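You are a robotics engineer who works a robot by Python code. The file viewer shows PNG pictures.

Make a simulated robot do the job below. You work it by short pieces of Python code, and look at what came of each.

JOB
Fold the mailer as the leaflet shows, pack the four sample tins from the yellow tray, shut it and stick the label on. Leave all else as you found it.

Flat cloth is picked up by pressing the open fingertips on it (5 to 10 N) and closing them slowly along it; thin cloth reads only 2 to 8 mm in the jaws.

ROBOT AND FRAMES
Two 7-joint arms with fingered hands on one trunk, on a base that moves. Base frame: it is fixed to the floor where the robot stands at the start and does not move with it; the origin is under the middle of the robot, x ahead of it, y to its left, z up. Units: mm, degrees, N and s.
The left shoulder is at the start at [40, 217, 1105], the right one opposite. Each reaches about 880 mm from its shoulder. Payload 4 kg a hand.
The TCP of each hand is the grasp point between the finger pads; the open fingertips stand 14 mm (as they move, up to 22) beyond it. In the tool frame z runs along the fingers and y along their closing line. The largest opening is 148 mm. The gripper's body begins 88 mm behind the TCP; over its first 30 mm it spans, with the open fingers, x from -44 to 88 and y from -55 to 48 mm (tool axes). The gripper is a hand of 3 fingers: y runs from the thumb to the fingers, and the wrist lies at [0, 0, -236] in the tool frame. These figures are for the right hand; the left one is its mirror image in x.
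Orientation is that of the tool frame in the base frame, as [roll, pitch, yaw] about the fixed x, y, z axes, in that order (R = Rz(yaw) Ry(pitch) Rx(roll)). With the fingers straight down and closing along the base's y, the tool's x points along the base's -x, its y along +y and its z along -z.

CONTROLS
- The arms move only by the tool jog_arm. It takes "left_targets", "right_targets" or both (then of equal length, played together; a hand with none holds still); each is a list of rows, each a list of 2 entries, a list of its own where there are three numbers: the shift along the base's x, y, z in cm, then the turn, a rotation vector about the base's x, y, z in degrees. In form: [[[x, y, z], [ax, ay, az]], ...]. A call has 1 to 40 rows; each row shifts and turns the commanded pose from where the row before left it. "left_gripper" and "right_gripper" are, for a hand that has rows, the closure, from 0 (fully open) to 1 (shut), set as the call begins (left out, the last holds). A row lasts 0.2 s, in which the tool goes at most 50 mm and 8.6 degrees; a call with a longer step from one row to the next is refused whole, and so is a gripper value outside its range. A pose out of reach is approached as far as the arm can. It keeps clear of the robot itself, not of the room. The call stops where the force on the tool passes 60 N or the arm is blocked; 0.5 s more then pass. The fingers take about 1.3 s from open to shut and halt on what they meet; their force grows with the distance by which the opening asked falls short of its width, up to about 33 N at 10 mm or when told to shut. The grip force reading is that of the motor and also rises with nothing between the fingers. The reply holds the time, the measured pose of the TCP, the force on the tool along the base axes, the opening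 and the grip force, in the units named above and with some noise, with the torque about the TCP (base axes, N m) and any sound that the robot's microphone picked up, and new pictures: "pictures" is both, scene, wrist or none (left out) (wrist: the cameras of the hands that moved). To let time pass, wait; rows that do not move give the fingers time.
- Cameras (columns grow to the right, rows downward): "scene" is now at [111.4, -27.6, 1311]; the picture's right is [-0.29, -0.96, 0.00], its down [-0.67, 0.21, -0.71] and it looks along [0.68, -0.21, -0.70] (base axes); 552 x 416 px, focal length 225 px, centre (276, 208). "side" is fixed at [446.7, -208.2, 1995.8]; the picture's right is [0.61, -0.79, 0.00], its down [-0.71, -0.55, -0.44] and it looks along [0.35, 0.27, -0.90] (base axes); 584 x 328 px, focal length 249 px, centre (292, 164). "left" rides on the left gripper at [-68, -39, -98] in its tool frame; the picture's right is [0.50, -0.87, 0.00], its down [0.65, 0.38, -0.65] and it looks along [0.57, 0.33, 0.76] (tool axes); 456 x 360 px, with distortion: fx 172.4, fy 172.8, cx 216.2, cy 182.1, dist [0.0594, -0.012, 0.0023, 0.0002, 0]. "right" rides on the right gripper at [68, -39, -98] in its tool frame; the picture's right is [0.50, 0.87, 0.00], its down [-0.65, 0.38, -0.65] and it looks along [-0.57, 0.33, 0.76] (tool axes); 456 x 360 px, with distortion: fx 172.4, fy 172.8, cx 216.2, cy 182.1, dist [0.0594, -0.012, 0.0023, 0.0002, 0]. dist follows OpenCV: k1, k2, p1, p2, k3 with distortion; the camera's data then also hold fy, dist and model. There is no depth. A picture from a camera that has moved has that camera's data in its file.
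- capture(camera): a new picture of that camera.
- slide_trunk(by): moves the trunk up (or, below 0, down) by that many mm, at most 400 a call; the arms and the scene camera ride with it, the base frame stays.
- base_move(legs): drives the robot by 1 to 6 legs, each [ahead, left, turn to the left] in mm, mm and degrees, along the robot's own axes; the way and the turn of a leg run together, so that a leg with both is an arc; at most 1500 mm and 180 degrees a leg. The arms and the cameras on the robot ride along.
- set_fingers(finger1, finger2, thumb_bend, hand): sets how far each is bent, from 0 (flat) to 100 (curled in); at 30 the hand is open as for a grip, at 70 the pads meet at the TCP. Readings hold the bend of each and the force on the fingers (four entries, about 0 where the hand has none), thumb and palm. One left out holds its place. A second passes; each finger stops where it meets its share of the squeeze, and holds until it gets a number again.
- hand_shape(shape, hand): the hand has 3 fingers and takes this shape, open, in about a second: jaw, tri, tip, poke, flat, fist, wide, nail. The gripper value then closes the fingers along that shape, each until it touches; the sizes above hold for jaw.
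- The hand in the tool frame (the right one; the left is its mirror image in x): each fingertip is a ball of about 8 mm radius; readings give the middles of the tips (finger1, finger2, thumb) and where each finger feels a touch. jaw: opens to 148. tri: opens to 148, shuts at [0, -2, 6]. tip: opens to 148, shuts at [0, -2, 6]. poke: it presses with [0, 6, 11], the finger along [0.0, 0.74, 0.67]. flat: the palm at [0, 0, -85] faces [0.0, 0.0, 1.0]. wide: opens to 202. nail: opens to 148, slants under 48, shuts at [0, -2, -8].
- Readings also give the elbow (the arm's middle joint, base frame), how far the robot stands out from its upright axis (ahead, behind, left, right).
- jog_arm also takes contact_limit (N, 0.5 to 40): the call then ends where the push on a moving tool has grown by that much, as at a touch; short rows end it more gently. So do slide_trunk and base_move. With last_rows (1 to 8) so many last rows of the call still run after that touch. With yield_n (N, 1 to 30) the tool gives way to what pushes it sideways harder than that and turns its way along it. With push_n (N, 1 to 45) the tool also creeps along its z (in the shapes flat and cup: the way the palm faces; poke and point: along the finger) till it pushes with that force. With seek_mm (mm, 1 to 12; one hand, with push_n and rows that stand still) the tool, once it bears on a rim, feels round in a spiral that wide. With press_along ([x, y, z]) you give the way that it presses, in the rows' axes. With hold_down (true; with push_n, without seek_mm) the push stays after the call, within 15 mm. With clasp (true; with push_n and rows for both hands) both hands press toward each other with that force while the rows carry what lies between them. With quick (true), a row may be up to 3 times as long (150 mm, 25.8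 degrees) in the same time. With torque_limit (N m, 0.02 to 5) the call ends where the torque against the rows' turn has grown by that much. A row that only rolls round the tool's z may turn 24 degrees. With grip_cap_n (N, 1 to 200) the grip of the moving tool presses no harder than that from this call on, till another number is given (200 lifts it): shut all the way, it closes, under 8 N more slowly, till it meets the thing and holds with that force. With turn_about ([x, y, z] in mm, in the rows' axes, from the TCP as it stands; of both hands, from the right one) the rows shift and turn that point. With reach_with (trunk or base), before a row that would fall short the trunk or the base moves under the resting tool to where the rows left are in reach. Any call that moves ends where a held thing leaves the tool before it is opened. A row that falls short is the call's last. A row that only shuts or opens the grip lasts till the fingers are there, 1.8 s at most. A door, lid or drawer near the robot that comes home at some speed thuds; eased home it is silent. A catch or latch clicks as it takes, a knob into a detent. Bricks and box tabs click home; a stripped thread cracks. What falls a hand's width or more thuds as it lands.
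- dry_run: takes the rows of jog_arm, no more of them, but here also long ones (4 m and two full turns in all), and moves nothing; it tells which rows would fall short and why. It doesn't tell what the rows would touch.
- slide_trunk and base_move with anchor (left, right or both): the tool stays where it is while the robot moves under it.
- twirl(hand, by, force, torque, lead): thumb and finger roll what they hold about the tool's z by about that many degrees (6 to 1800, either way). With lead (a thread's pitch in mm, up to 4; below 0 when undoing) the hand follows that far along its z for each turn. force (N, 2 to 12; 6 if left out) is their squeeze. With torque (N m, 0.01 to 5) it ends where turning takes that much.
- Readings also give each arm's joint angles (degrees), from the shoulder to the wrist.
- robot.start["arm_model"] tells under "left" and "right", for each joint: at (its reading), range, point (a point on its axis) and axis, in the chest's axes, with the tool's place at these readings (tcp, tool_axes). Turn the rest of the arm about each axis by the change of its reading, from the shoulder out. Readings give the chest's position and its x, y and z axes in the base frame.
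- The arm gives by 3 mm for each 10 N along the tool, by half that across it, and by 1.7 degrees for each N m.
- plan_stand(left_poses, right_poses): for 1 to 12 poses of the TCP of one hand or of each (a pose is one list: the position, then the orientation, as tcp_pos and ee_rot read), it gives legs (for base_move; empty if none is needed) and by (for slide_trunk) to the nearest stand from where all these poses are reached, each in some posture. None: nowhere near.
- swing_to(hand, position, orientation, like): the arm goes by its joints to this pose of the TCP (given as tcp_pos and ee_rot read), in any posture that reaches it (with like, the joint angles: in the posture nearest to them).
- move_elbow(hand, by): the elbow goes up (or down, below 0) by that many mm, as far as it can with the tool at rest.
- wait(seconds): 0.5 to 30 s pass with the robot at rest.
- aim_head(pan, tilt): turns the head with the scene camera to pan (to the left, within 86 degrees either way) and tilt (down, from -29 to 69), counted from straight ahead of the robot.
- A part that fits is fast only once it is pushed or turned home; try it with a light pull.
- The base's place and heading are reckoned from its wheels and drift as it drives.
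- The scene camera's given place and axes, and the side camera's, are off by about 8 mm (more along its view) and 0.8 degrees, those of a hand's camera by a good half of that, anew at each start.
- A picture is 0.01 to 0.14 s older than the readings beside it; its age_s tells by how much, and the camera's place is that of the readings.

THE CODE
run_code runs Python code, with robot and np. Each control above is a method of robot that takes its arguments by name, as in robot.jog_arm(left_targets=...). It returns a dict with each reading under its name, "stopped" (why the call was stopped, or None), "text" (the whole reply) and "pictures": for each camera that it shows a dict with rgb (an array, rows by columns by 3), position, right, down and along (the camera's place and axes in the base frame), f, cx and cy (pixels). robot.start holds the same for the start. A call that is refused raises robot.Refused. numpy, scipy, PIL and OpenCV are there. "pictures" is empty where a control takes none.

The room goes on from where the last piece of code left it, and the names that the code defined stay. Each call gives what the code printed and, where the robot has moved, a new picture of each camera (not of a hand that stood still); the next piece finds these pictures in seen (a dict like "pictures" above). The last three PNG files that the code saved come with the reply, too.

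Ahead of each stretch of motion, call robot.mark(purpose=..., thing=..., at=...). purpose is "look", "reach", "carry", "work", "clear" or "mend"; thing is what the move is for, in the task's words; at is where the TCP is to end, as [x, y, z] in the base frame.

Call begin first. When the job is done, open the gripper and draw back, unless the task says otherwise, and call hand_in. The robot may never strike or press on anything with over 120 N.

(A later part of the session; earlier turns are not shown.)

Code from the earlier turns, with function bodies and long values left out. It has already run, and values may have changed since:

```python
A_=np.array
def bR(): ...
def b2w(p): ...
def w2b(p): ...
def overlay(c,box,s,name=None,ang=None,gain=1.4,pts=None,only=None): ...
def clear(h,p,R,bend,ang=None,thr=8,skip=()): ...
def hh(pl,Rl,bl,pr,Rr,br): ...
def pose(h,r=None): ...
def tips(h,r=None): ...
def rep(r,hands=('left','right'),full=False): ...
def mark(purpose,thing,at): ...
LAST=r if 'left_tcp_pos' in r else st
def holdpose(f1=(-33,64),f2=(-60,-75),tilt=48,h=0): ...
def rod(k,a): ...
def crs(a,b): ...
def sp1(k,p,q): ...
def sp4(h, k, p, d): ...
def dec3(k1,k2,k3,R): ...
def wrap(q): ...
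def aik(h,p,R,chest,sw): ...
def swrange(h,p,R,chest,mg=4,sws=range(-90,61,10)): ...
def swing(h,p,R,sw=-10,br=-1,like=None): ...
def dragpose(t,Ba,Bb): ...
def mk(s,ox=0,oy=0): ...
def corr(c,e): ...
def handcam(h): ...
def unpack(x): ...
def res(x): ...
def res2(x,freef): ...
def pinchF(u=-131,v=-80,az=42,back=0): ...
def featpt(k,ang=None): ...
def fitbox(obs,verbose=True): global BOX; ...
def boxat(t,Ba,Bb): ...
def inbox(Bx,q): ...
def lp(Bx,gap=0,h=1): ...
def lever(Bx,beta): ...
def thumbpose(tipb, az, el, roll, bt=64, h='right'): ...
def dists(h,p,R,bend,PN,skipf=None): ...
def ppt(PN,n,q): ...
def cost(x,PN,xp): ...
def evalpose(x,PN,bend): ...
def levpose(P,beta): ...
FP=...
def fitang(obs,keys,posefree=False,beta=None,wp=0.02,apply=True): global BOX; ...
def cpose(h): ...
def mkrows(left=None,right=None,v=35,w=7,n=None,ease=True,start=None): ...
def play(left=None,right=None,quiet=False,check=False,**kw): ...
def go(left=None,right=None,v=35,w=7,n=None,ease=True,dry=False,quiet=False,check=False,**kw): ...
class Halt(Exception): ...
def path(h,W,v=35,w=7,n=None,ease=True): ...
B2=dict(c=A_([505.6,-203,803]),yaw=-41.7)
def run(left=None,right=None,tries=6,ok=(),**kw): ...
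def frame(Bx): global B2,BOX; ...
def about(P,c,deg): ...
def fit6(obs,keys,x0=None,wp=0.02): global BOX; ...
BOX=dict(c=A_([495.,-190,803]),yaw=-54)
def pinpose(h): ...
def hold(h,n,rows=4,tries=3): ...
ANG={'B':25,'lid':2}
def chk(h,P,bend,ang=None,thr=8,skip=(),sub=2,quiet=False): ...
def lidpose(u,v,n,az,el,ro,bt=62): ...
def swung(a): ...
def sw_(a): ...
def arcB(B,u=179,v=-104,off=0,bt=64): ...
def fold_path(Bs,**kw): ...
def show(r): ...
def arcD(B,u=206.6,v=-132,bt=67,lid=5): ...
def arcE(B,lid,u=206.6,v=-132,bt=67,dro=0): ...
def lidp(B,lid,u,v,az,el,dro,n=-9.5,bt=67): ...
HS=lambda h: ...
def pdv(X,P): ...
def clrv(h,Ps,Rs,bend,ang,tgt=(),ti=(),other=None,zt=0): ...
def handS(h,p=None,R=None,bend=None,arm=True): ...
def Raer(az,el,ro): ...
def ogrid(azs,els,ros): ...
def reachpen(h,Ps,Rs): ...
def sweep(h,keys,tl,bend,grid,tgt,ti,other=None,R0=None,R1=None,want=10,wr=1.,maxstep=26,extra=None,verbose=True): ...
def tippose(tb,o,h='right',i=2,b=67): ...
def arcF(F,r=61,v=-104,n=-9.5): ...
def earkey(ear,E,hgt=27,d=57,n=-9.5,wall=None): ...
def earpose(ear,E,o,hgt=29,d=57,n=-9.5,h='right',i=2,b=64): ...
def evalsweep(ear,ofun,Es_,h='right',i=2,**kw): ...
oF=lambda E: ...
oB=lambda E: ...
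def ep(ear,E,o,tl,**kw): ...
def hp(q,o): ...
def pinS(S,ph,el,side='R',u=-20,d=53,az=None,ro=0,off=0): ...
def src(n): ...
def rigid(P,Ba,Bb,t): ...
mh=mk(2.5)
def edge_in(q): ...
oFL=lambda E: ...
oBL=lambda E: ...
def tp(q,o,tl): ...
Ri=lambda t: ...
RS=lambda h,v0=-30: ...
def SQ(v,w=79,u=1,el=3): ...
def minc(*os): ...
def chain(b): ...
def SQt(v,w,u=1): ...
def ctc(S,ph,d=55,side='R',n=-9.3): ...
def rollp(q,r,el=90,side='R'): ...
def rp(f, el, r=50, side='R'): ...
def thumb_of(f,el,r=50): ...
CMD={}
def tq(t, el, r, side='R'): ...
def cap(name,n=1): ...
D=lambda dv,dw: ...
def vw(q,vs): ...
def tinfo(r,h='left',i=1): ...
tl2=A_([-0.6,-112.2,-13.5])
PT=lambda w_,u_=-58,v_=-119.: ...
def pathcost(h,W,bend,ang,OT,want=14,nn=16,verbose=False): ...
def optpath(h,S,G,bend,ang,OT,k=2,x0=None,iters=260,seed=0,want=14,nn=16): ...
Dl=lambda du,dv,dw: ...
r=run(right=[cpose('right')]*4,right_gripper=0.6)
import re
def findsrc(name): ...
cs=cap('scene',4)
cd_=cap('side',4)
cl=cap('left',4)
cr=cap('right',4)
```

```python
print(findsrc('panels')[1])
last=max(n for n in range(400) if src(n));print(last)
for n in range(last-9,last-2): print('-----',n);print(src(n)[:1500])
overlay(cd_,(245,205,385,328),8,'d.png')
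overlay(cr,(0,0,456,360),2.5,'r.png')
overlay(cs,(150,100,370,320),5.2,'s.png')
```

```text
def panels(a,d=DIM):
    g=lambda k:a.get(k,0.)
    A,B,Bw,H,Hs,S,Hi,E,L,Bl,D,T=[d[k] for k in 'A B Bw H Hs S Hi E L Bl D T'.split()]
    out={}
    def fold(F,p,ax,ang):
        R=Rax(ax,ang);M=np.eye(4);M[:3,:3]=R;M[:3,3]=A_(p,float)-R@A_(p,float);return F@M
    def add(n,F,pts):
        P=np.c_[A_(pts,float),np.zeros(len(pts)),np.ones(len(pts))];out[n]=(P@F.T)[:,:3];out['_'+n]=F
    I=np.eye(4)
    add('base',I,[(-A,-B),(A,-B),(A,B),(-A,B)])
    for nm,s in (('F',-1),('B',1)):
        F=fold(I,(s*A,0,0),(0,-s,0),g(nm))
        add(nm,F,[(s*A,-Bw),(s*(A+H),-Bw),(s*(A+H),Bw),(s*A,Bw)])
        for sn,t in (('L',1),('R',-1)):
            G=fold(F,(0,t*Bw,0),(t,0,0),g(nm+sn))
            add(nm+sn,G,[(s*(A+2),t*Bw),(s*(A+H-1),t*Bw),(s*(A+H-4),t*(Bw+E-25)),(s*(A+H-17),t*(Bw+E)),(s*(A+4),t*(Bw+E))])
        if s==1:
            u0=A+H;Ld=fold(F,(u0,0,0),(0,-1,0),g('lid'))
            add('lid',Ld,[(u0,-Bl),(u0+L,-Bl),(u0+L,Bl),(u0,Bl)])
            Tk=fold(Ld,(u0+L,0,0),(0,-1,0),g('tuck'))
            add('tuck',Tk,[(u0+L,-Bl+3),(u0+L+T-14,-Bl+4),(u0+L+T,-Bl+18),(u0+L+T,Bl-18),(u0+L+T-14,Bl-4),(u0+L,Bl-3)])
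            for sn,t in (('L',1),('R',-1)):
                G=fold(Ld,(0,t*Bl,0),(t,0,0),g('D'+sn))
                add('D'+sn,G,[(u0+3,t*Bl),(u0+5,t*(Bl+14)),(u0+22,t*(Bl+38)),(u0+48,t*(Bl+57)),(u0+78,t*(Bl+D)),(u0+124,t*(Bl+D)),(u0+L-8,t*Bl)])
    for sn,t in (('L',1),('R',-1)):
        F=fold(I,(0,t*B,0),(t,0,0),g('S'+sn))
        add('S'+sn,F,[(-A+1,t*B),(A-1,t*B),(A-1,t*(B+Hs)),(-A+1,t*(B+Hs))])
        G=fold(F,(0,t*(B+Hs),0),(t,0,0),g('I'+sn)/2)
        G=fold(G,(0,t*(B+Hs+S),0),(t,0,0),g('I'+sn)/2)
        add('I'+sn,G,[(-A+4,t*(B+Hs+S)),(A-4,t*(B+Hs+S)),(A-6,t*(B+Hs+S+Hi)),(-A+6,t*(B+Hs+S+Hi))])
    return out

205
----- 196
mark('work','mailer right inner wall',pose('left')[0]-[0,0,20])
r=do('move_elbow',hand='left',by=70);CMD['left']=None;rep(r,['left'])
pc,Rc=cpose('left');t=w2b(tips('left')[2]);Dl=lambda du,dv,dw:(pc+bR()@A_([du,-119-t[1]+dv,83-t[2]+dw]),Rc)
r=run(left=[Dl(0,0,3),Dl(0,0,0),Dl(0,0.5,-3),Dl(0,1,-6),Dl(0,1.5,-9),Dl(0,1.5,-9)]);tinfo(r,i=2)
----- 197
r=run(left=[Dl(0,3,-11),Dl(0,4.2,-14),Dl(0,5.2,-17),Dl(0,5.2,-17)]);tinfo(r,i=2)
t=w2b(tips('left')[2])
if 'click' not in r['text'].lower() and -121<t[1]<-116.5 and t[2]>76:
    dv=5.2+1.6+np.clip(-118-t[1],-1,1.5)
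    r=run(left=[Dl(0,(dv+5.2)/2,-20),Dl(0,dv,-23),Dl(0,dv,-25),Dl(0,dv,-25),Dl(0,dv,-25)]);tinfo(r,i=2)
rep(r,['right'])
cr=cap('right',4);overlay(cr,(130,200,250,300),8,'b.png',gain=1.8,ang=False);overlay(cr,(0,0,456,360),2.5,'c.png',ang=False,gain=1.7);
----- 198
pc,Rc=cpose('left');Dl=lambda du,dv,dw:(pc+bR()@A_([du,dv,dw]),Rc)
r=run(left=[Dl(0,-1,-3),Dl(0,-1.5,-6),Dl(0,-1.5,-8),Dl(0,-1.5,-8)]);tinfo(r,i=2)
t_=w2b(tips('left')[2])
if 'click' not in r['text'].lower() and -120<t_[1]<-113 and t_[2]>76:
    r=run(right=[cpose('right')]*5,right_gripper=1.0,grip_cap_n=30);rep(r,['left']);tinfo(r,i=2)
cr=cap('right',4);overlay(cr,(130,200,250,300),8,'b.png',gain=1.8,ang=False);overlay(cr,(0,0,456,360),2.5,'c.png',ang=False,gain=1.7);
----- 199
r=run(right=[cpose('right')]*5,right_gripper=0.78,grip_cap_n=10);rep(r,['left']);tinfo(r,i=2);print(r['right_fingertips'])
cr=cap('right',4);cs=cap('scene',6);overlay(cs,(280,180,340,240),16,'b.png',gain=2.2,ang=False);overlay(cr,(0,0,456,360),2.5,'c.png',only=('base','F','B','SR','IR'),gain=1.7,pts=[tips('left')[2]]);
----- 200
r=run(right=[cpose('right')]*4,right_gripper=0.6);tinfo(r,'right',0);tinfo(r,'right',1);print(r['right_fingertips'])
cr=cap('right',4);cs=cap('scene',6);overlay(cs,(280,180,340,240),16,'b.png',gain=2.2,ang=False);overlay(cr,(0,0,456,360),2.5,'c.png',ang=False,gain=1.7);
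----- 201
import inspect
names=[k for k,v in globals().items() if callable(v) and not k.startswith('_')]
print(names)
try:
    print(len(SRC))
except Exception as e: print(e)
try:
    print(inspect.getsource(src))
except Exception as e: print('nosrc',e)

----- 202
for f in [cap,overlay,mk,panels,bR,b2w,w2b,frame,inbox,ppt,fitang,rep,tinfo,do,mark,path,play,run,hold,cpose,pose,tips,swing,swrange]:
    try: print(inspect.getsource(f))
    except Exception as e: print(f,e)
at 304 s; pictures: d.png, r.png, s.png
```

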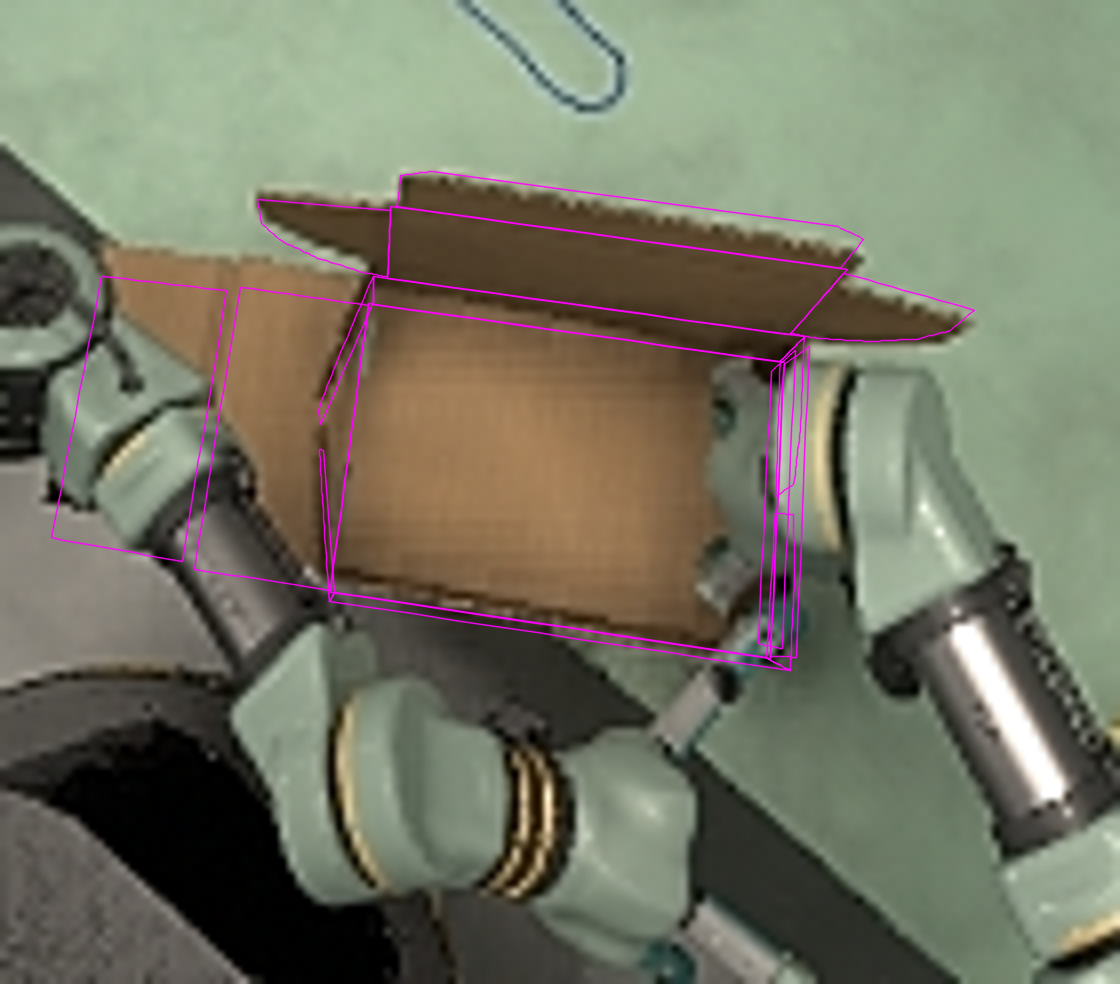

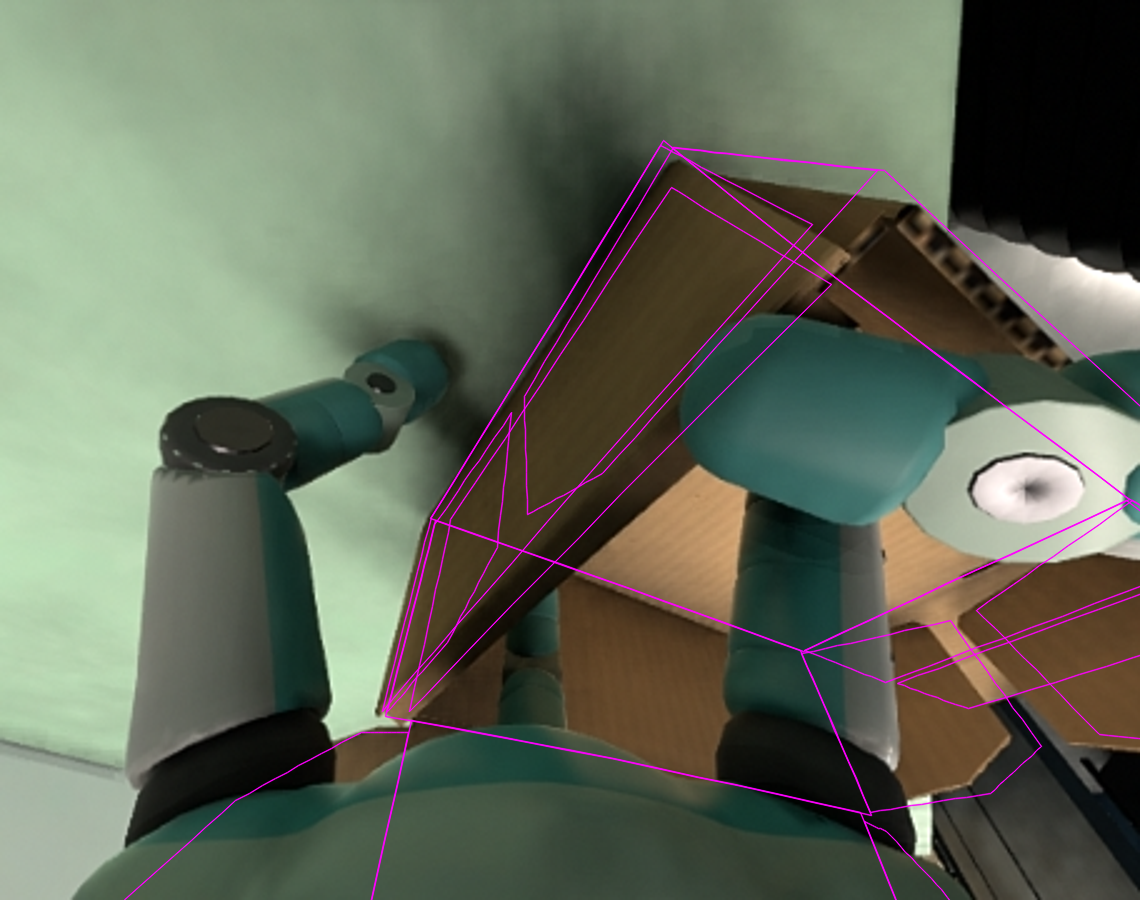

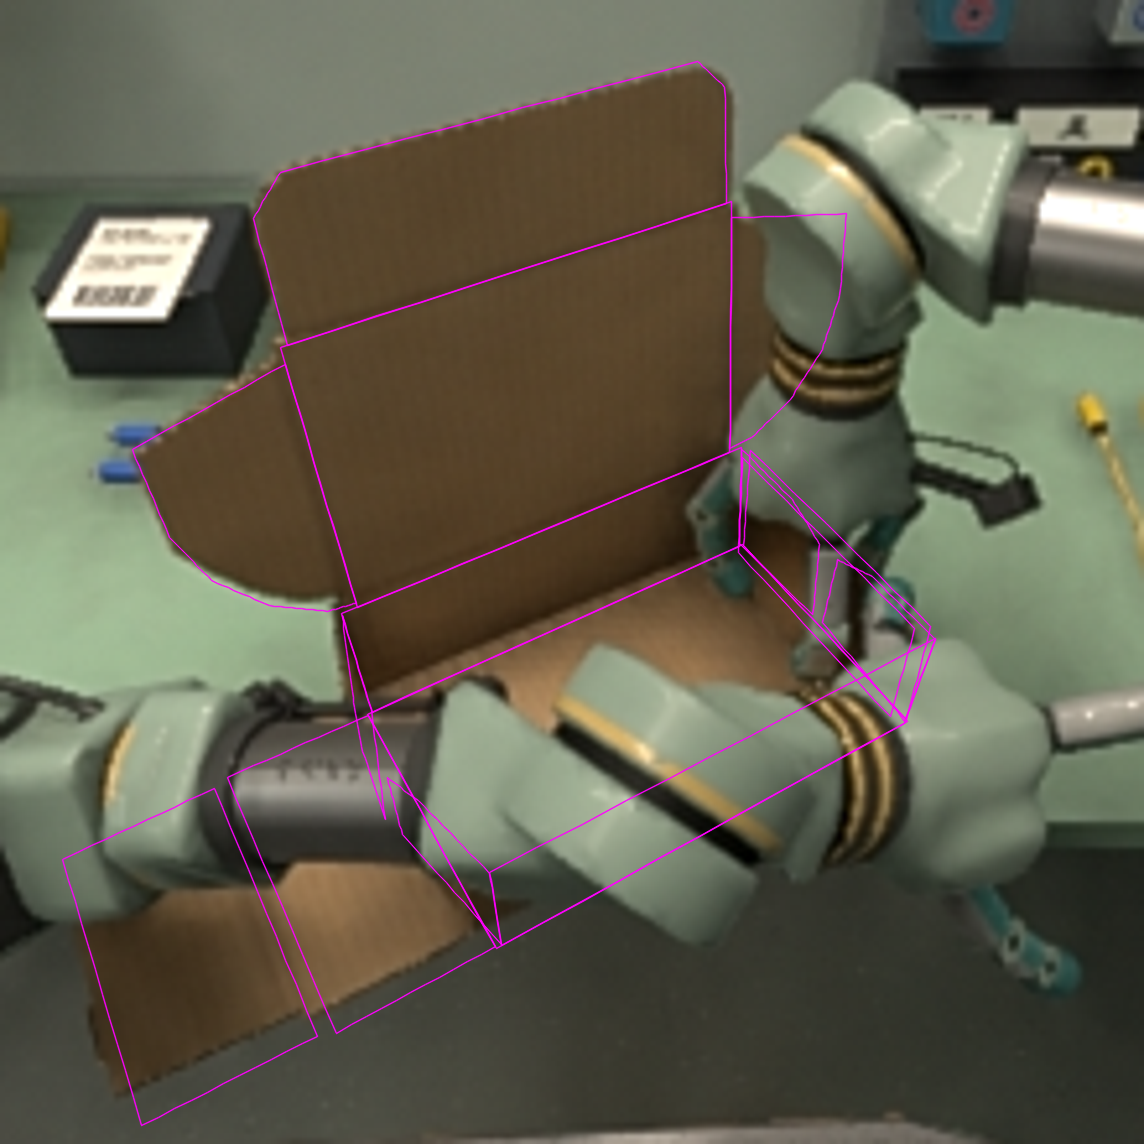

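```python
ms=mk(5.2,150,100);md=mk(8,245,205)
B_old=dict(B2)
obs=[(cr,mh,{'C_FR':(680,160),'St_FR':(848,254),'St_BR':(379,712),'C_BR':(428,520),'Ft_R':(915,209)}),
     (cs,ms,{'I_FL':(120,1094),'Df_L':(137,453),'T_R':(708,68),'St_FL':(303,1012),'Lf_L':(280,336),'Lf_R':(733,208)}),
     (cd_,md,{'I_BL':(105,246),'Df_L':(257,193),'Df_R':(975,324),'St_BL':(238,262)})]
x=fitang(obs,['F','B','lid','SR','SL','DR','DL'],posefree=True);frame(BOX);print(BOX)
overlay(cd_,(245,205,385,328),8,'d.png')
overlay(cr,(0,0,456,360),2.5,'r.png',only=('base','F','B','SR','FR','FL','BL'),pts=[tips('left')[2]])
overlay(cr,(290,60,400,160),10,'b.png',ang=False,gain=2)
rep(LAST)
```

```text
{'F': 85.6, 'B': 78.7, 'lid': 12.6, 'SR': 89.5, 'SL': 0.0, 'DR': 6.8, 'DL': 8.8} dpose [ 3.6  5.6 -2.6  0. ] rms 0.84
{'c': array([ 576.2, -231. ,  803. ]), 'yaw': np.float64(26.501044018179744)}
t 303.4 stopped: None
  left p [484.4, -428.3, 887.9] rot [168.8, -60.4, -53.0] F [0.5, -7.0, 24.9] T [1.55, -2.36, -0.66] w 161.3 gf 12.1 bend [20.0, 0.0, 0.0] ff [0.0, 0.0, 0.0, 0.0, 24.5, 0.1]
    q [59.0, 9.1, -79.9, 121.7, 45.6, -72.4, -20.1] elbow [441.2, 27.9, 924.0] tips(box) [[-220.9, -96.2, 16.5], [-225.9, -168.7, 180.4], [-59.1, -122.2, 81.2]]
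  right p [629.3, -332.3, 826.6] rot [180.0, -0.2, -151.1] F [-0.6, 0.5, 0.3] T [0.01, 0.0, -0.02] w 58.6 gf 0.1 bend [54.0, 54.0, 54.0] ff [0.9, 0.0, 0.1, 0.1, 0.0, 0.0]
    q [87.2, 24.5, -93.8, 86.1, -124.1, 102.6, 90.8] elbow [471.8, -556.9, 1088.9] tips(box) [[-30.7, -96.6, 18.2], [34.2, -95.5, 17.2], [4.6, -152.1, 18.1]]
  >> left_mean force: [-0.17, -6.78, 24.28]
  >> left_touch: [-, -, [-5.0, -117.2, -13.8]]
  >> right_mean force: [-0.59, 0.36, 0.41]
  >> right_touch: [[32.6, 11.8, 7.4], -, -]
  >> right joints allow a turn about the tool's z of: [90.0, -270.0]
at 304 s; pictures: d.png, r.png, b.png
```

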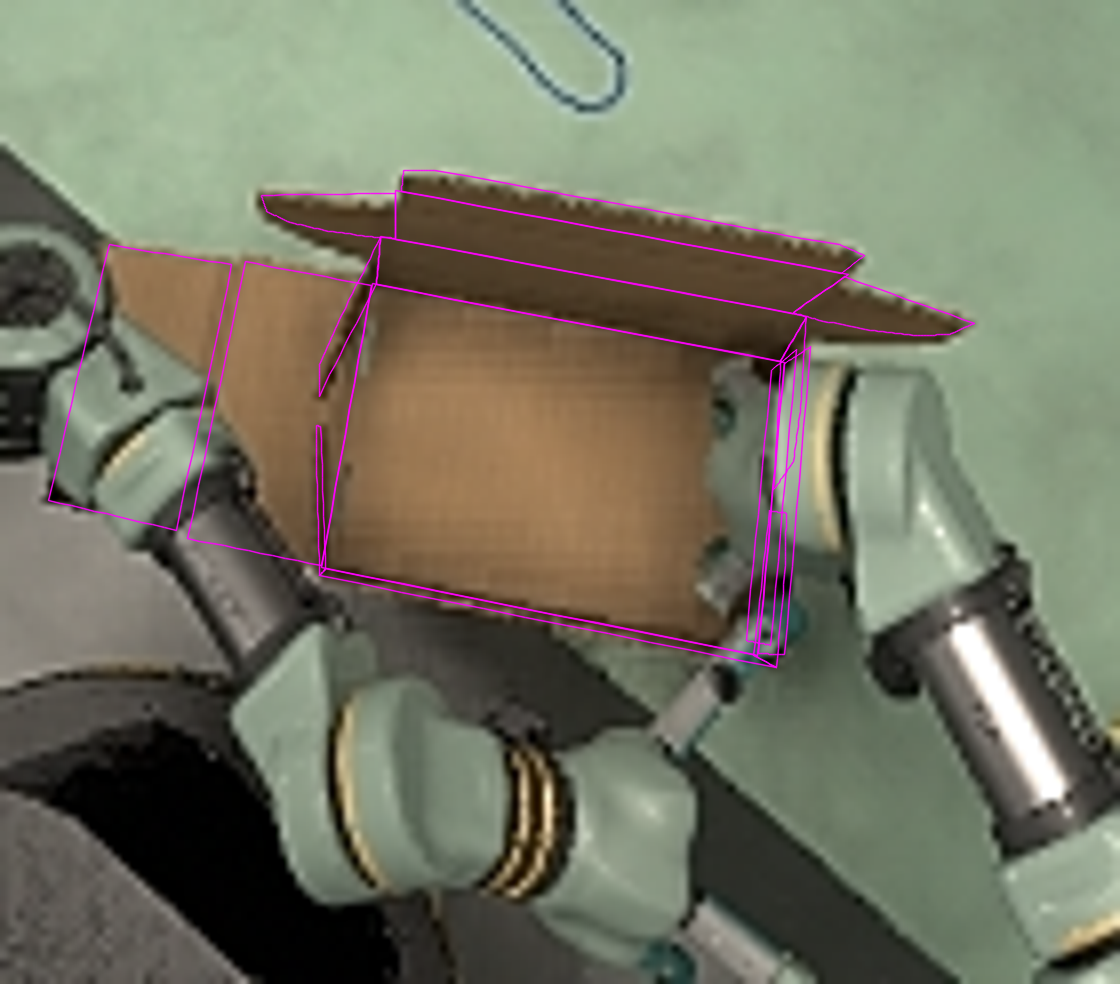

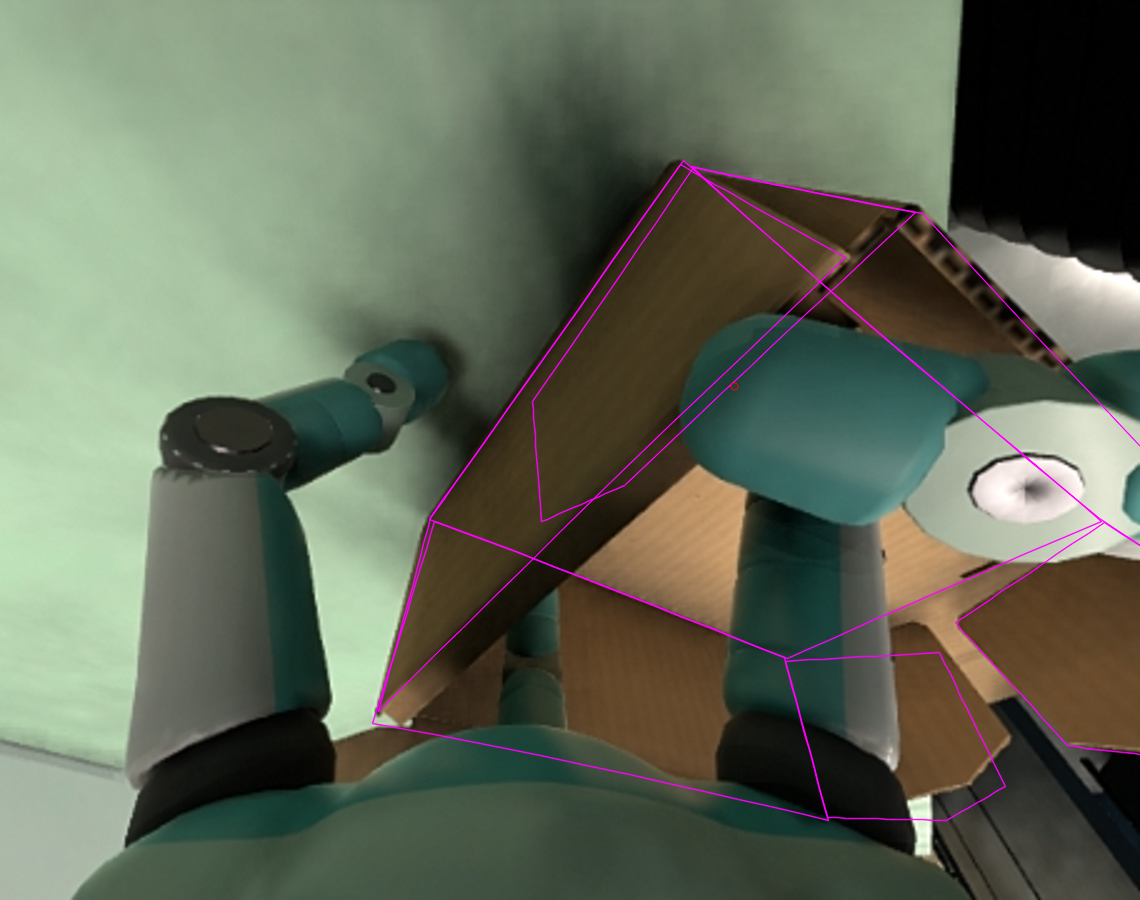

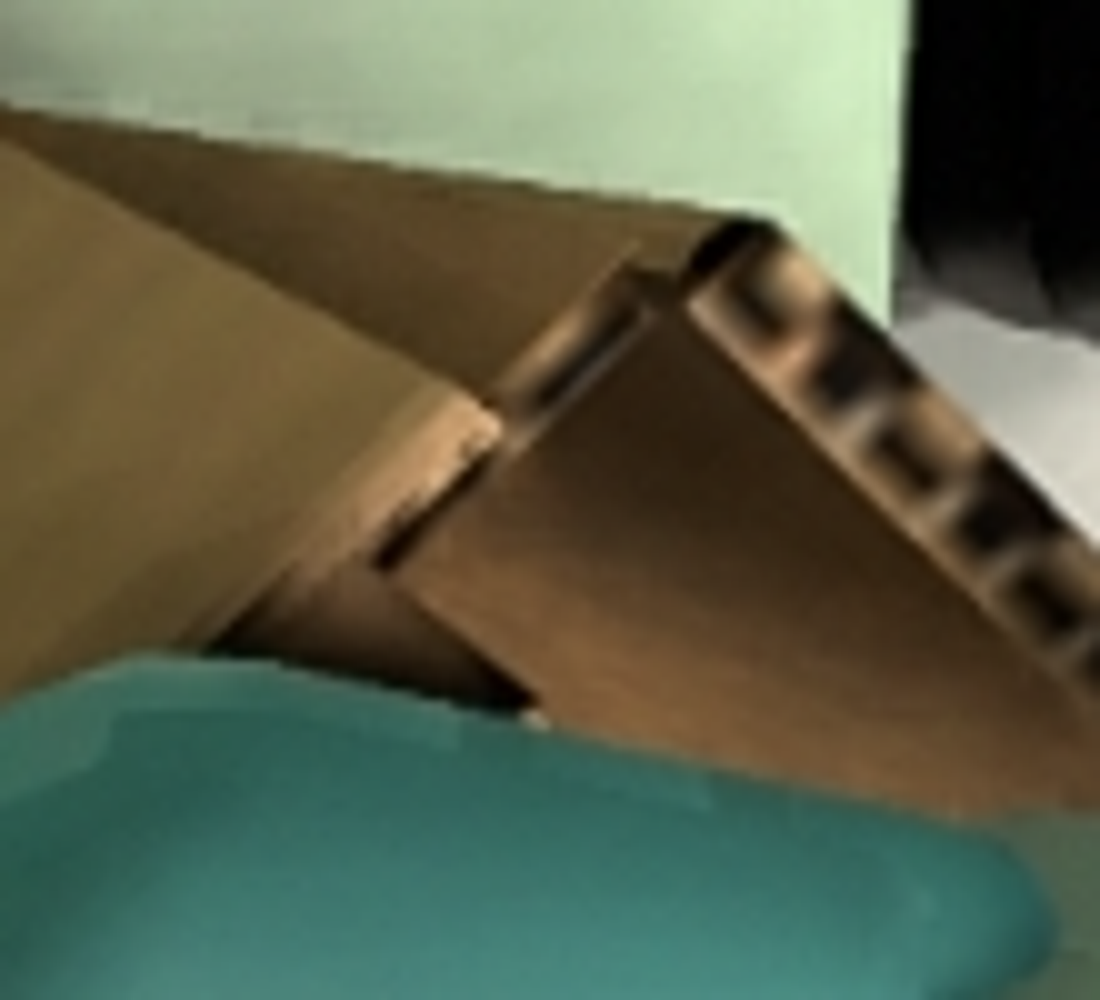

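```python
ANG.update(B=87,lid=-1,DL=0,DR=4)
x=fitang(obs,['F','B','SR'],posefree=True);frame(BOX);print(BOX)
pc,Rc=cpose('left');print('cmd tip',w2b(pc+Rc@A_(LAST['left_fingertips'][2])).round(1),'meas',w2b(tips('left')[2]).round(1),LAST['left_fingertips'])
print('F box',bR().T@A_(LAST['left_force']))
pr,Rr=pose('right');print('right',w2b(pr).round(1),(bR().T@Rr).round(3))
Gr=hp([0,-116,18],[90,90,0]);print(Gr[0],pr)
for u in (-62,-55,-48):
  for v in (-118,-114,-111):
    for o in ([-97,28,79],[-97,15,79]):
        G=tp([u,v,82],o,tl2);print(u,v,o,hh(*G,[20,0,0],*Gr,[66,66,66]),clear('left',*G,[20,0,0],thr=5))
```

```text
{'F': 85.6, 'B': 89.0, 'SR': 89.5} dpose [-0.2  0.   0.1  0. ] rms 0.97
{'c': array([ 576. , -230.9,  803. ]), 'yaw': np.float64(26.573363956158012)}
cmd tip [ -59.1 -115.5   57.7] meas [ -59.1 -122.3   81.2] [[-83.2, 43.4, 0.4], [94.1, 65.1, -15.4], [0.3, -111.1, -13.9]]
F box [-2.7 -6.5 24.9]
right [   2.3 -114.5   23.6] [[-1. -0. -0.]
 [-0.  1. -0.]
 [ 0.  0. -1.]]
[ 627.  -332.9  827. ] [ 629.3 -332.3  826.6]
-62 -118 [-97, 28, 79] (17, 'f2.2', 'f0.0') {'FR:f2.2': 3.4, 'FR:tip2': 0.4, 'SR:f2.2': 3.4, 'SR:tip2': -0.8, 'IR:f2.2': 1.3, 'IR:tip2': 0.2}
-62 -118 [-97, 15, 79] (17, 'f2.2', 'f0.0') {'FR:f2.2': 2.6, 'FR:tip2': 0.3, 'SR:f2.2': 2.9, 'SR:tip2': -0.8, 'IR:f2.2': 0.2, 'IR:tip2': 0.1}
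-62 -114 [-97, 28, 79] (15, 'tip2', 'f0.0') {'FR:tip2': 0.9, 'SR:tip2': 1.2, 'IR:f2.2': 1.9, 'IR:tip2': -1.1}
-62 -114 [-97, 15, 79] (15, 'f2.2', 'f0.0') {'FR:f2.2': 4.6, 'FR:tip2': 0.9, 'SR:tip2': 1.2, 'IR:f2.2': 1.2, 'IR:tip2': -1.2}
-62 -111 [-97, 28, 79] (13, 'tip2', 'f0.0') {'FR:tip2': 2.2, 'SR:tip2': 3.3, 'IR:f2.2': 3.2, 'IR:tip2': -0.9}
-62 -111 [-97, 15, 79] (13, 'tip2', 'f0.0') {'FR:tip2': 2.3, 'SR:tip2': 3.4, 'IR:f2.2': 2.7, 'IR:tip2': -0.9}
-55 -118 [-97, 28, 79] (12, 'f2.2', 'f0.0') {'FR:f2.2': 3.3, 'FR:tip2': 0.3, 'SR:f2.2': 3.4, 'SR:tip2': -0.8, 'IR:f2.2': 1.3, 'IR:tip2': 0.2}
-55 -118 [-97, 15, 79] (11, 'f2.2', 'f0.0') {'FR:f2.2': 2.6, 'FR:tip2': 0.2, 'SR:f2.2': 2.9, 'SR:tip2': -0.8, 'IR:f2.2': 0.2, 'IR:tip2': 0.1}
-55 -114 [-97, 28, 79] (9, 'f2.2', 'f0.0') {'FR:f2.2': 5.0, 'FR:tip2': 0.8, 'SR:tip2': 1.2, 'IR:f2.2': 1.9, 'IR:tip2': -1.1}
-55 -114 [-97, 15, 79] (9, 'f2.2', 'f0.0') {'FR:f2.2': 4.6, 'FR:tip2': 0.8, 'SR:tip2': 1.2, 'IR:f2.2': 1.2, 'IR:tip2': -1.2}
-55 -111 [-97, 28, 79] (8, 'f2.2', 'f0.0') {'FR:tip2': 2.2, 'SR:tip2': 3.3, 'IR:f2.2': 3.2, 'IR:tip2': -0.9}
-55 -111 [-97, 15, 79] (7, 'f2.2', 'f0.0') {'FR:tip2': 2.2, 'SR:tip2': 3.4, 'IR:f2.2': 2.7, 'IR:tip2': -0.9}
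-48 -118 [-97, 28, 79] (6, 'f2.2', 'f0.0') {'FR:f2.2': 3.2, 'FR:tip2': 0.2, 'SR:f2.2': 3.4, 'SR:tip2': -0.8, 'IR:f2.2': 1.3, 'IR:tip2': 0.2}
-48 -118 [-97, 15, 79] (5, 'f2.2', 'f0.0') {'FR:f2.2': 2.5, 'FR:tip2': 0.1, 'SR:f2.2': 2.9, 'SR:tip2': -0.8, 'IR:f2.2': 0.2, 'IR:tip2': 0.1}
-48 -114 [-97, 28, 79] (4, 'f2.2', 'f0.0') {'FR:f2.2': 4.9, 'FR:tip2': 0.7, 'SR:tip2': 1.2, 'IR:f2.2': 1.9, 'IR:tip2': -1.1}
-48 -114 [-97, 15, 79] (3, 'f2.2', 'f0.0') {'FR:f2.2': 4.5, 'FR:tip2': 0.7, 'SR:tip2': 1.2, 'IR:f2.2': 1.2, 'IR:tip2': -1.2}
-48 -111 [-97, 28, 79] (2, 'f2.2', 'f0.0') {'FR:tip2': 2.1, 'SR:tip2': 3.3, 'IR:f2.2': 3.2, 'IR:tip2': -0.9}
-48 -111 [-97, 15, 79] (2, 'f2.2', 'f0.0') {'FR:tip2': 2.1, 'SR:tip2': 3.4, 'IR:f2.2': 2.7, 'IR:tip2': -0.9}
at 304 s; pictures: none, as the robot has not moved
```

```python
mark('work','mailer right inner wall',Gr[0])
r=run(right=path('right',[hp([0,-116,18],[90,90,0])],n=4),right_gripper=1.0,grip_cap_n=7)
pc,Rc=cpose('left');tl2=A_([0.3,-111.1,-13.9])
LT=lambda u,v,w:(b2w([u,v,w])-Rc@tl2,Rc)
r=run(left=[LT(-59,-118,70),LT(-59,-121,84),LT(-60,-119,90),LT(-61,-114,90),LT(-61,-113.5,86),LT(-61,-113.5,82),LT(-61,-113.5,78),LT(-61,-113.5,78)]);tinfo(r,i=2);print('F box',bR().T@A_(r['left_force']))
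rep(r,['right'])
cr=cap('right',4);overlay(cr,(130,200,250,300),8,'b.png',gain=1.8,ang=False);overlay(cr,(0,0,456,360),2.5,'c.png',only=('base','F','SR'),gain=1.7,pts=[tips('left')[2]]);
```

```text
t 304.9 stopped: None
  right p [630.8, -332.0, 828.4] rot [179.8, -0.2, -153.1] F [0.8, 1.3, 0.3] T [0.01, 0.0, 0.0] w 27.9 gf 0.2 bend [60.0, 61.0, 64.0] ff [0.0, 1.0, 0.0, 0.1, 0.0, 0.0]
    q [87.1, 24.6, -93.4, 86.1, -124.2, 102.8, 92.6] elbow [470.5, -560.3, 1090.3] tips(box) [[-19.5, -101.9, 19.2], [25.2, -101.8, 18.2], [3.0, -134.2, 19.4]]
  >> left_touch: [-, -, [-4.8, -116.8, -11.9]]
  >> right_touch: [-, [-20.4, 6.1, 6.9], -]
  >> right joints allow a turn about the tool's z of: [90.0, -270.0]
   cmd-meas right [-3.8 -0.9 -1.4] 0.4
t 307.2 stopped: None
  left p [481.3, -424.5, 899.0] rot [161.0, -59.0, -45.1] F [-0.6, -0.7, 8.4] T [0.49, -0.76, -0.07] w 161.5 gf 4.1 bend [20.0, 0.0, 1.0] ff [0.0, 0.1, 0.0, 0.1, 7.5, 0.0]
    q [59.8, 9.1, -78.4, 123.1, 48.6, -74.0, -15.9] elbow [450.2, 26.9, 928.7] tips(box) [[-227.5, -91.8, 31.8], [-219.3, -165.4, 195.1], [-60.8, -115.2, 83.8]]
  >> left_touch: [-, -, [-4.9, -119.1, -11.7]]
  >> right_touch: [[14.9, 1.5, 2.7], [-6.9, 0.4, 5.8], [-0.4, -8.6, 5.6]]
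  >> left joints allow a turn about the tool's z of: [250.0, -120.0]
   cmd-meas left [-0.1  1.3 -3.1] 1.8
tip [ -60.8 -115.2   83.8] touch [ -54.1 -114.3   77.5] [-0.2, -111.4, -13.6]
F box [-0.8 -0.4  8.4]
t 307.2 stopped: None
  right p [630.8, -332.1, 825.2] rot [179.9, 0.1, -153.6] F [0.7, 0.3, -1.1] T [-0.03, 0.04, 0.0] w 14.9 gf 6.7 bend [66.0, 69.0, 67.0] ff [0.5, 6.7, 0.1, 0.0, 6.6, 0.0]
    q [87.0, 24.9, -93.3, 86.9, -124.7, 102.7, 93.7] elbow [469.9, -562.7, 1088.0] tips(box) [[-11.5, -106.3, 20.0], [10.9, -107.8, 16.2], [3.6, -128.9, 16.6]]
  >> left_touch: [-, -, [-4.9, -119.1, -11.7]]
  >> right_touch: [[14.9, 1.5, 2.7], [-6.9, 0.4, 5.8], [-0.4, -8.6, 5.6]]
  >> left joints allow a turn about the tool's z of: [250.0, -120.0]
at 307 s; pictures: scene, right, left, side, b.png, c.png
```

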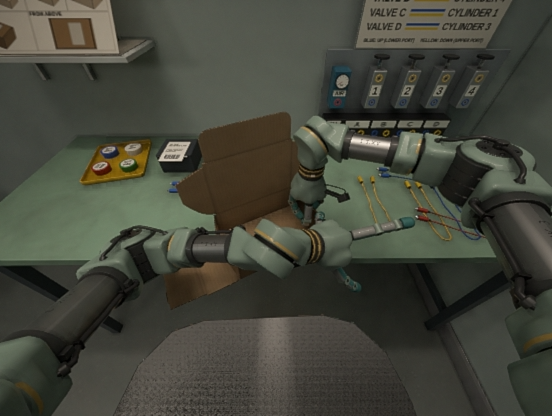

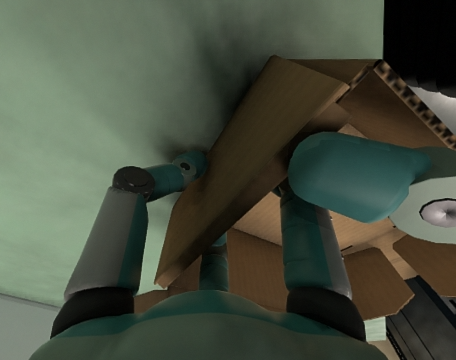

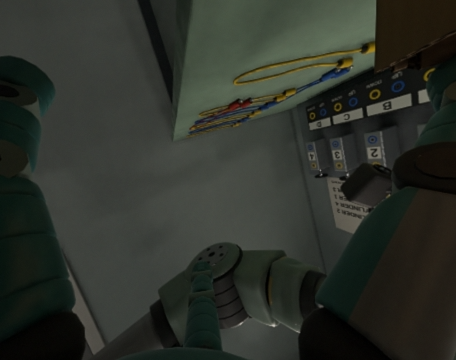

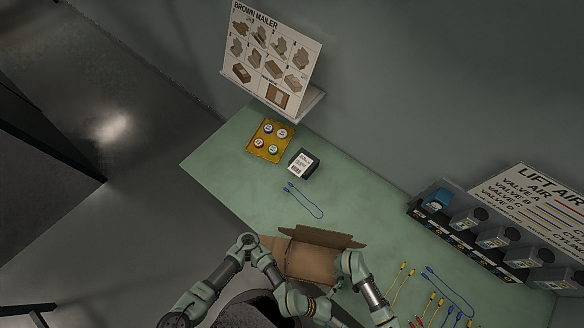

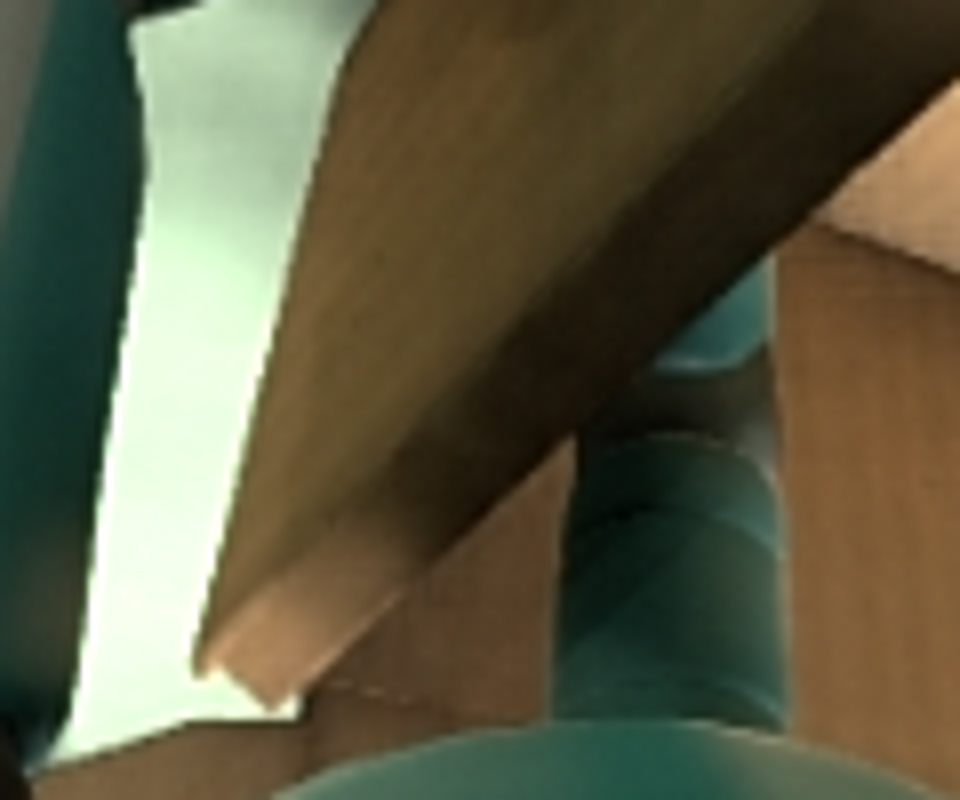

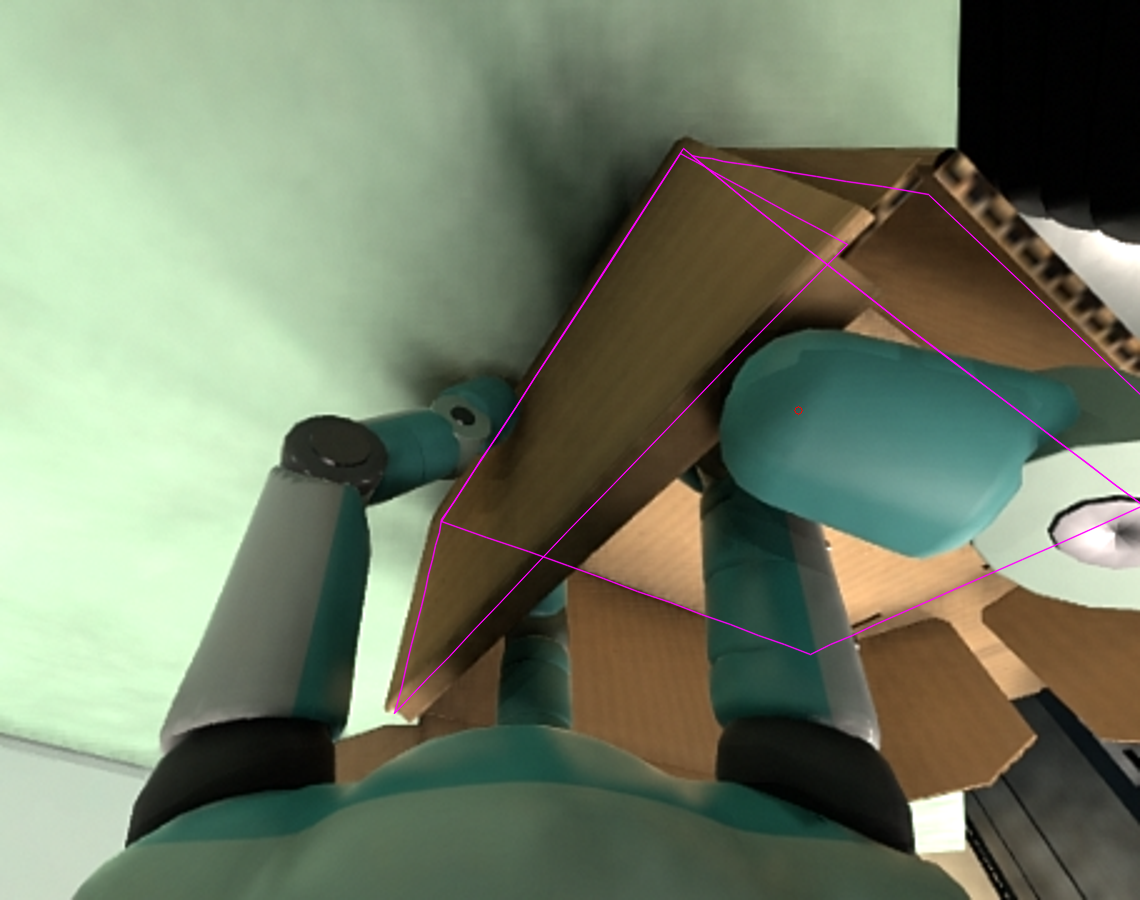

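```python
CMD['right']=None
r=run(left=[LT(-61,-113.5,74),LT(-61,-113.5,70),LT(-61,-113.5,67),LT(-61,-113.5,67)]);tinfo(r,i=2);print('F box',bR().T@A_(r['left_force']))
t=w2b(tips('left')[2])
if -119<t[1]<-111 and t[2]>77 and r['text'].lower().count('click')<2:
    r=run(left=[LT(-61,-113.5,63),LT(-61,-113.5,59),LT(-61,-113.5,56),LT(-61,-113.5,56)]);tinfo(r,i=2);print('F box',bR().T@A_(r['left_force']))
rep(r,['right'])
cr=cap('right',4);overlay(cr,(130,200,250,300),8,'b.png',gain=1.8,ang=False);overlay(cr,(0,0,456,360),2.5,'c.png',only=('base','F','SR'),gain=1.7,pts=[tips('left')[2]]);
```

```text
t 308.6 stopped: None
  left p [481.3, -426.0, 893.0] rot [165.3, -59.9, -49.1] F [-2.3, -4.1, 17.3] T [1.14, -1.71, -0.18] w 161.9 gf 8.9 bend [20.0, 0.0, 2.0] ff [0.0, 0.0, 0.0, 0.0, 17.5, 0.0]
    q [59.2, 8.9, -79.4, 122.9, 46.6, -74.2, -17.2] elbow [441.6, 20.6, 924.4] tips(box) [[-225.3, -93.2, 23.3], [-224.2, -166.1, 187.2], [-59.9, -116.9, 82.0]]
  >> left_touch: [-, -, [-4.9, -117.8, -11.9]]
  >> right_touch: [[15.3, 0.5, 3.4], [-7.8, 0.8, 6.1], [-0.2, -8.0, 5.7]]
  >> left joints allow a turn about the tool's z of: [270.0, -110.0]
   cmd-meas left [-0.1  2.8 -8.1] 4.2
tip [ -59.9 -116.9   82. ] touch [ -55.3 -116.2   76.5] [-0.4, -112.5, -13.7]
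F box [-3.9 -2.6 17.3]
t 310.1 stopped: None
  left p [480.0, -425.8, 888.3] rot [170.3, -60.7, -53.7] F [-4.6, -5.5, 28.4] T [1.87, -2.75, -0.24] w 162.0 gf 13.9 bend [20.0, 0.0, 0.0] ff [0.0, 0.1, 0.0, 0.0, 27.2, 0.0]
    q [58.7, 8.8, -80.3, 122.6, 44.5, -74.3, -18.7] elbow [441.5, 25.1, 920.5] tips(box) [[-223.1, -92.5, 16.1], [-229.8, -164.7, 180.2], [-61.2, -115.3, 83.1]]
  >> left_touch: [-, -, [-5.6, -119.6, -11.4]]
  >> right_touch: [[15.5, 1.2, 2.2], [-6.9, 1.1, 6.5], [0.1, -8.0, 6.2]]
  >> left joints allow a turn about the tool's z of: [270.0, -110.0]
   cmd-meas left [  1.2   2.6 -14.4] 6.8
tip [ -61.2 -115.3   83.1] touch [ -54.1 -116.1   76.1] [-0.4, -111.9, -15.3]
F box [-6.6 -2.9 28.4]
t 310.1 stopped: None
  right p [630.3, -332.1, 825.2] rot [-180.0, 0.2, -153.5] F [1.4, 1.9, -0.6] T [0.04, -0.03, 0.03] w 14.9 gf 6.5 bend [67.0, 69.0, 67.0] ff [1.0, 6.9, 0.0, 0.0, 7.0, 0.1]
    q [86.9, 24.7, -93.4, 86.4, -124.6, 102.6, 93.4] elbow [470.2, -562.5, 1089.1] tips(box) [[-11.9, -106.7, 20.2], [11.5, -107.9, 16.3], [3.2, -128.7, 16.6]]
  >> left_touch: [-, -, [-5.6, -119.6, -11.4]]
  >> right_touch: [[15.5, 1.2, 2.2], [-6.9, 1.1, 6.5], [0.1, -8.0, 6.2]]
  >> left joints allow a turn about the tool's z of: [270.0, -110.0]
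at 310 s; pictures: scene, left, side, b.png, c.png
```

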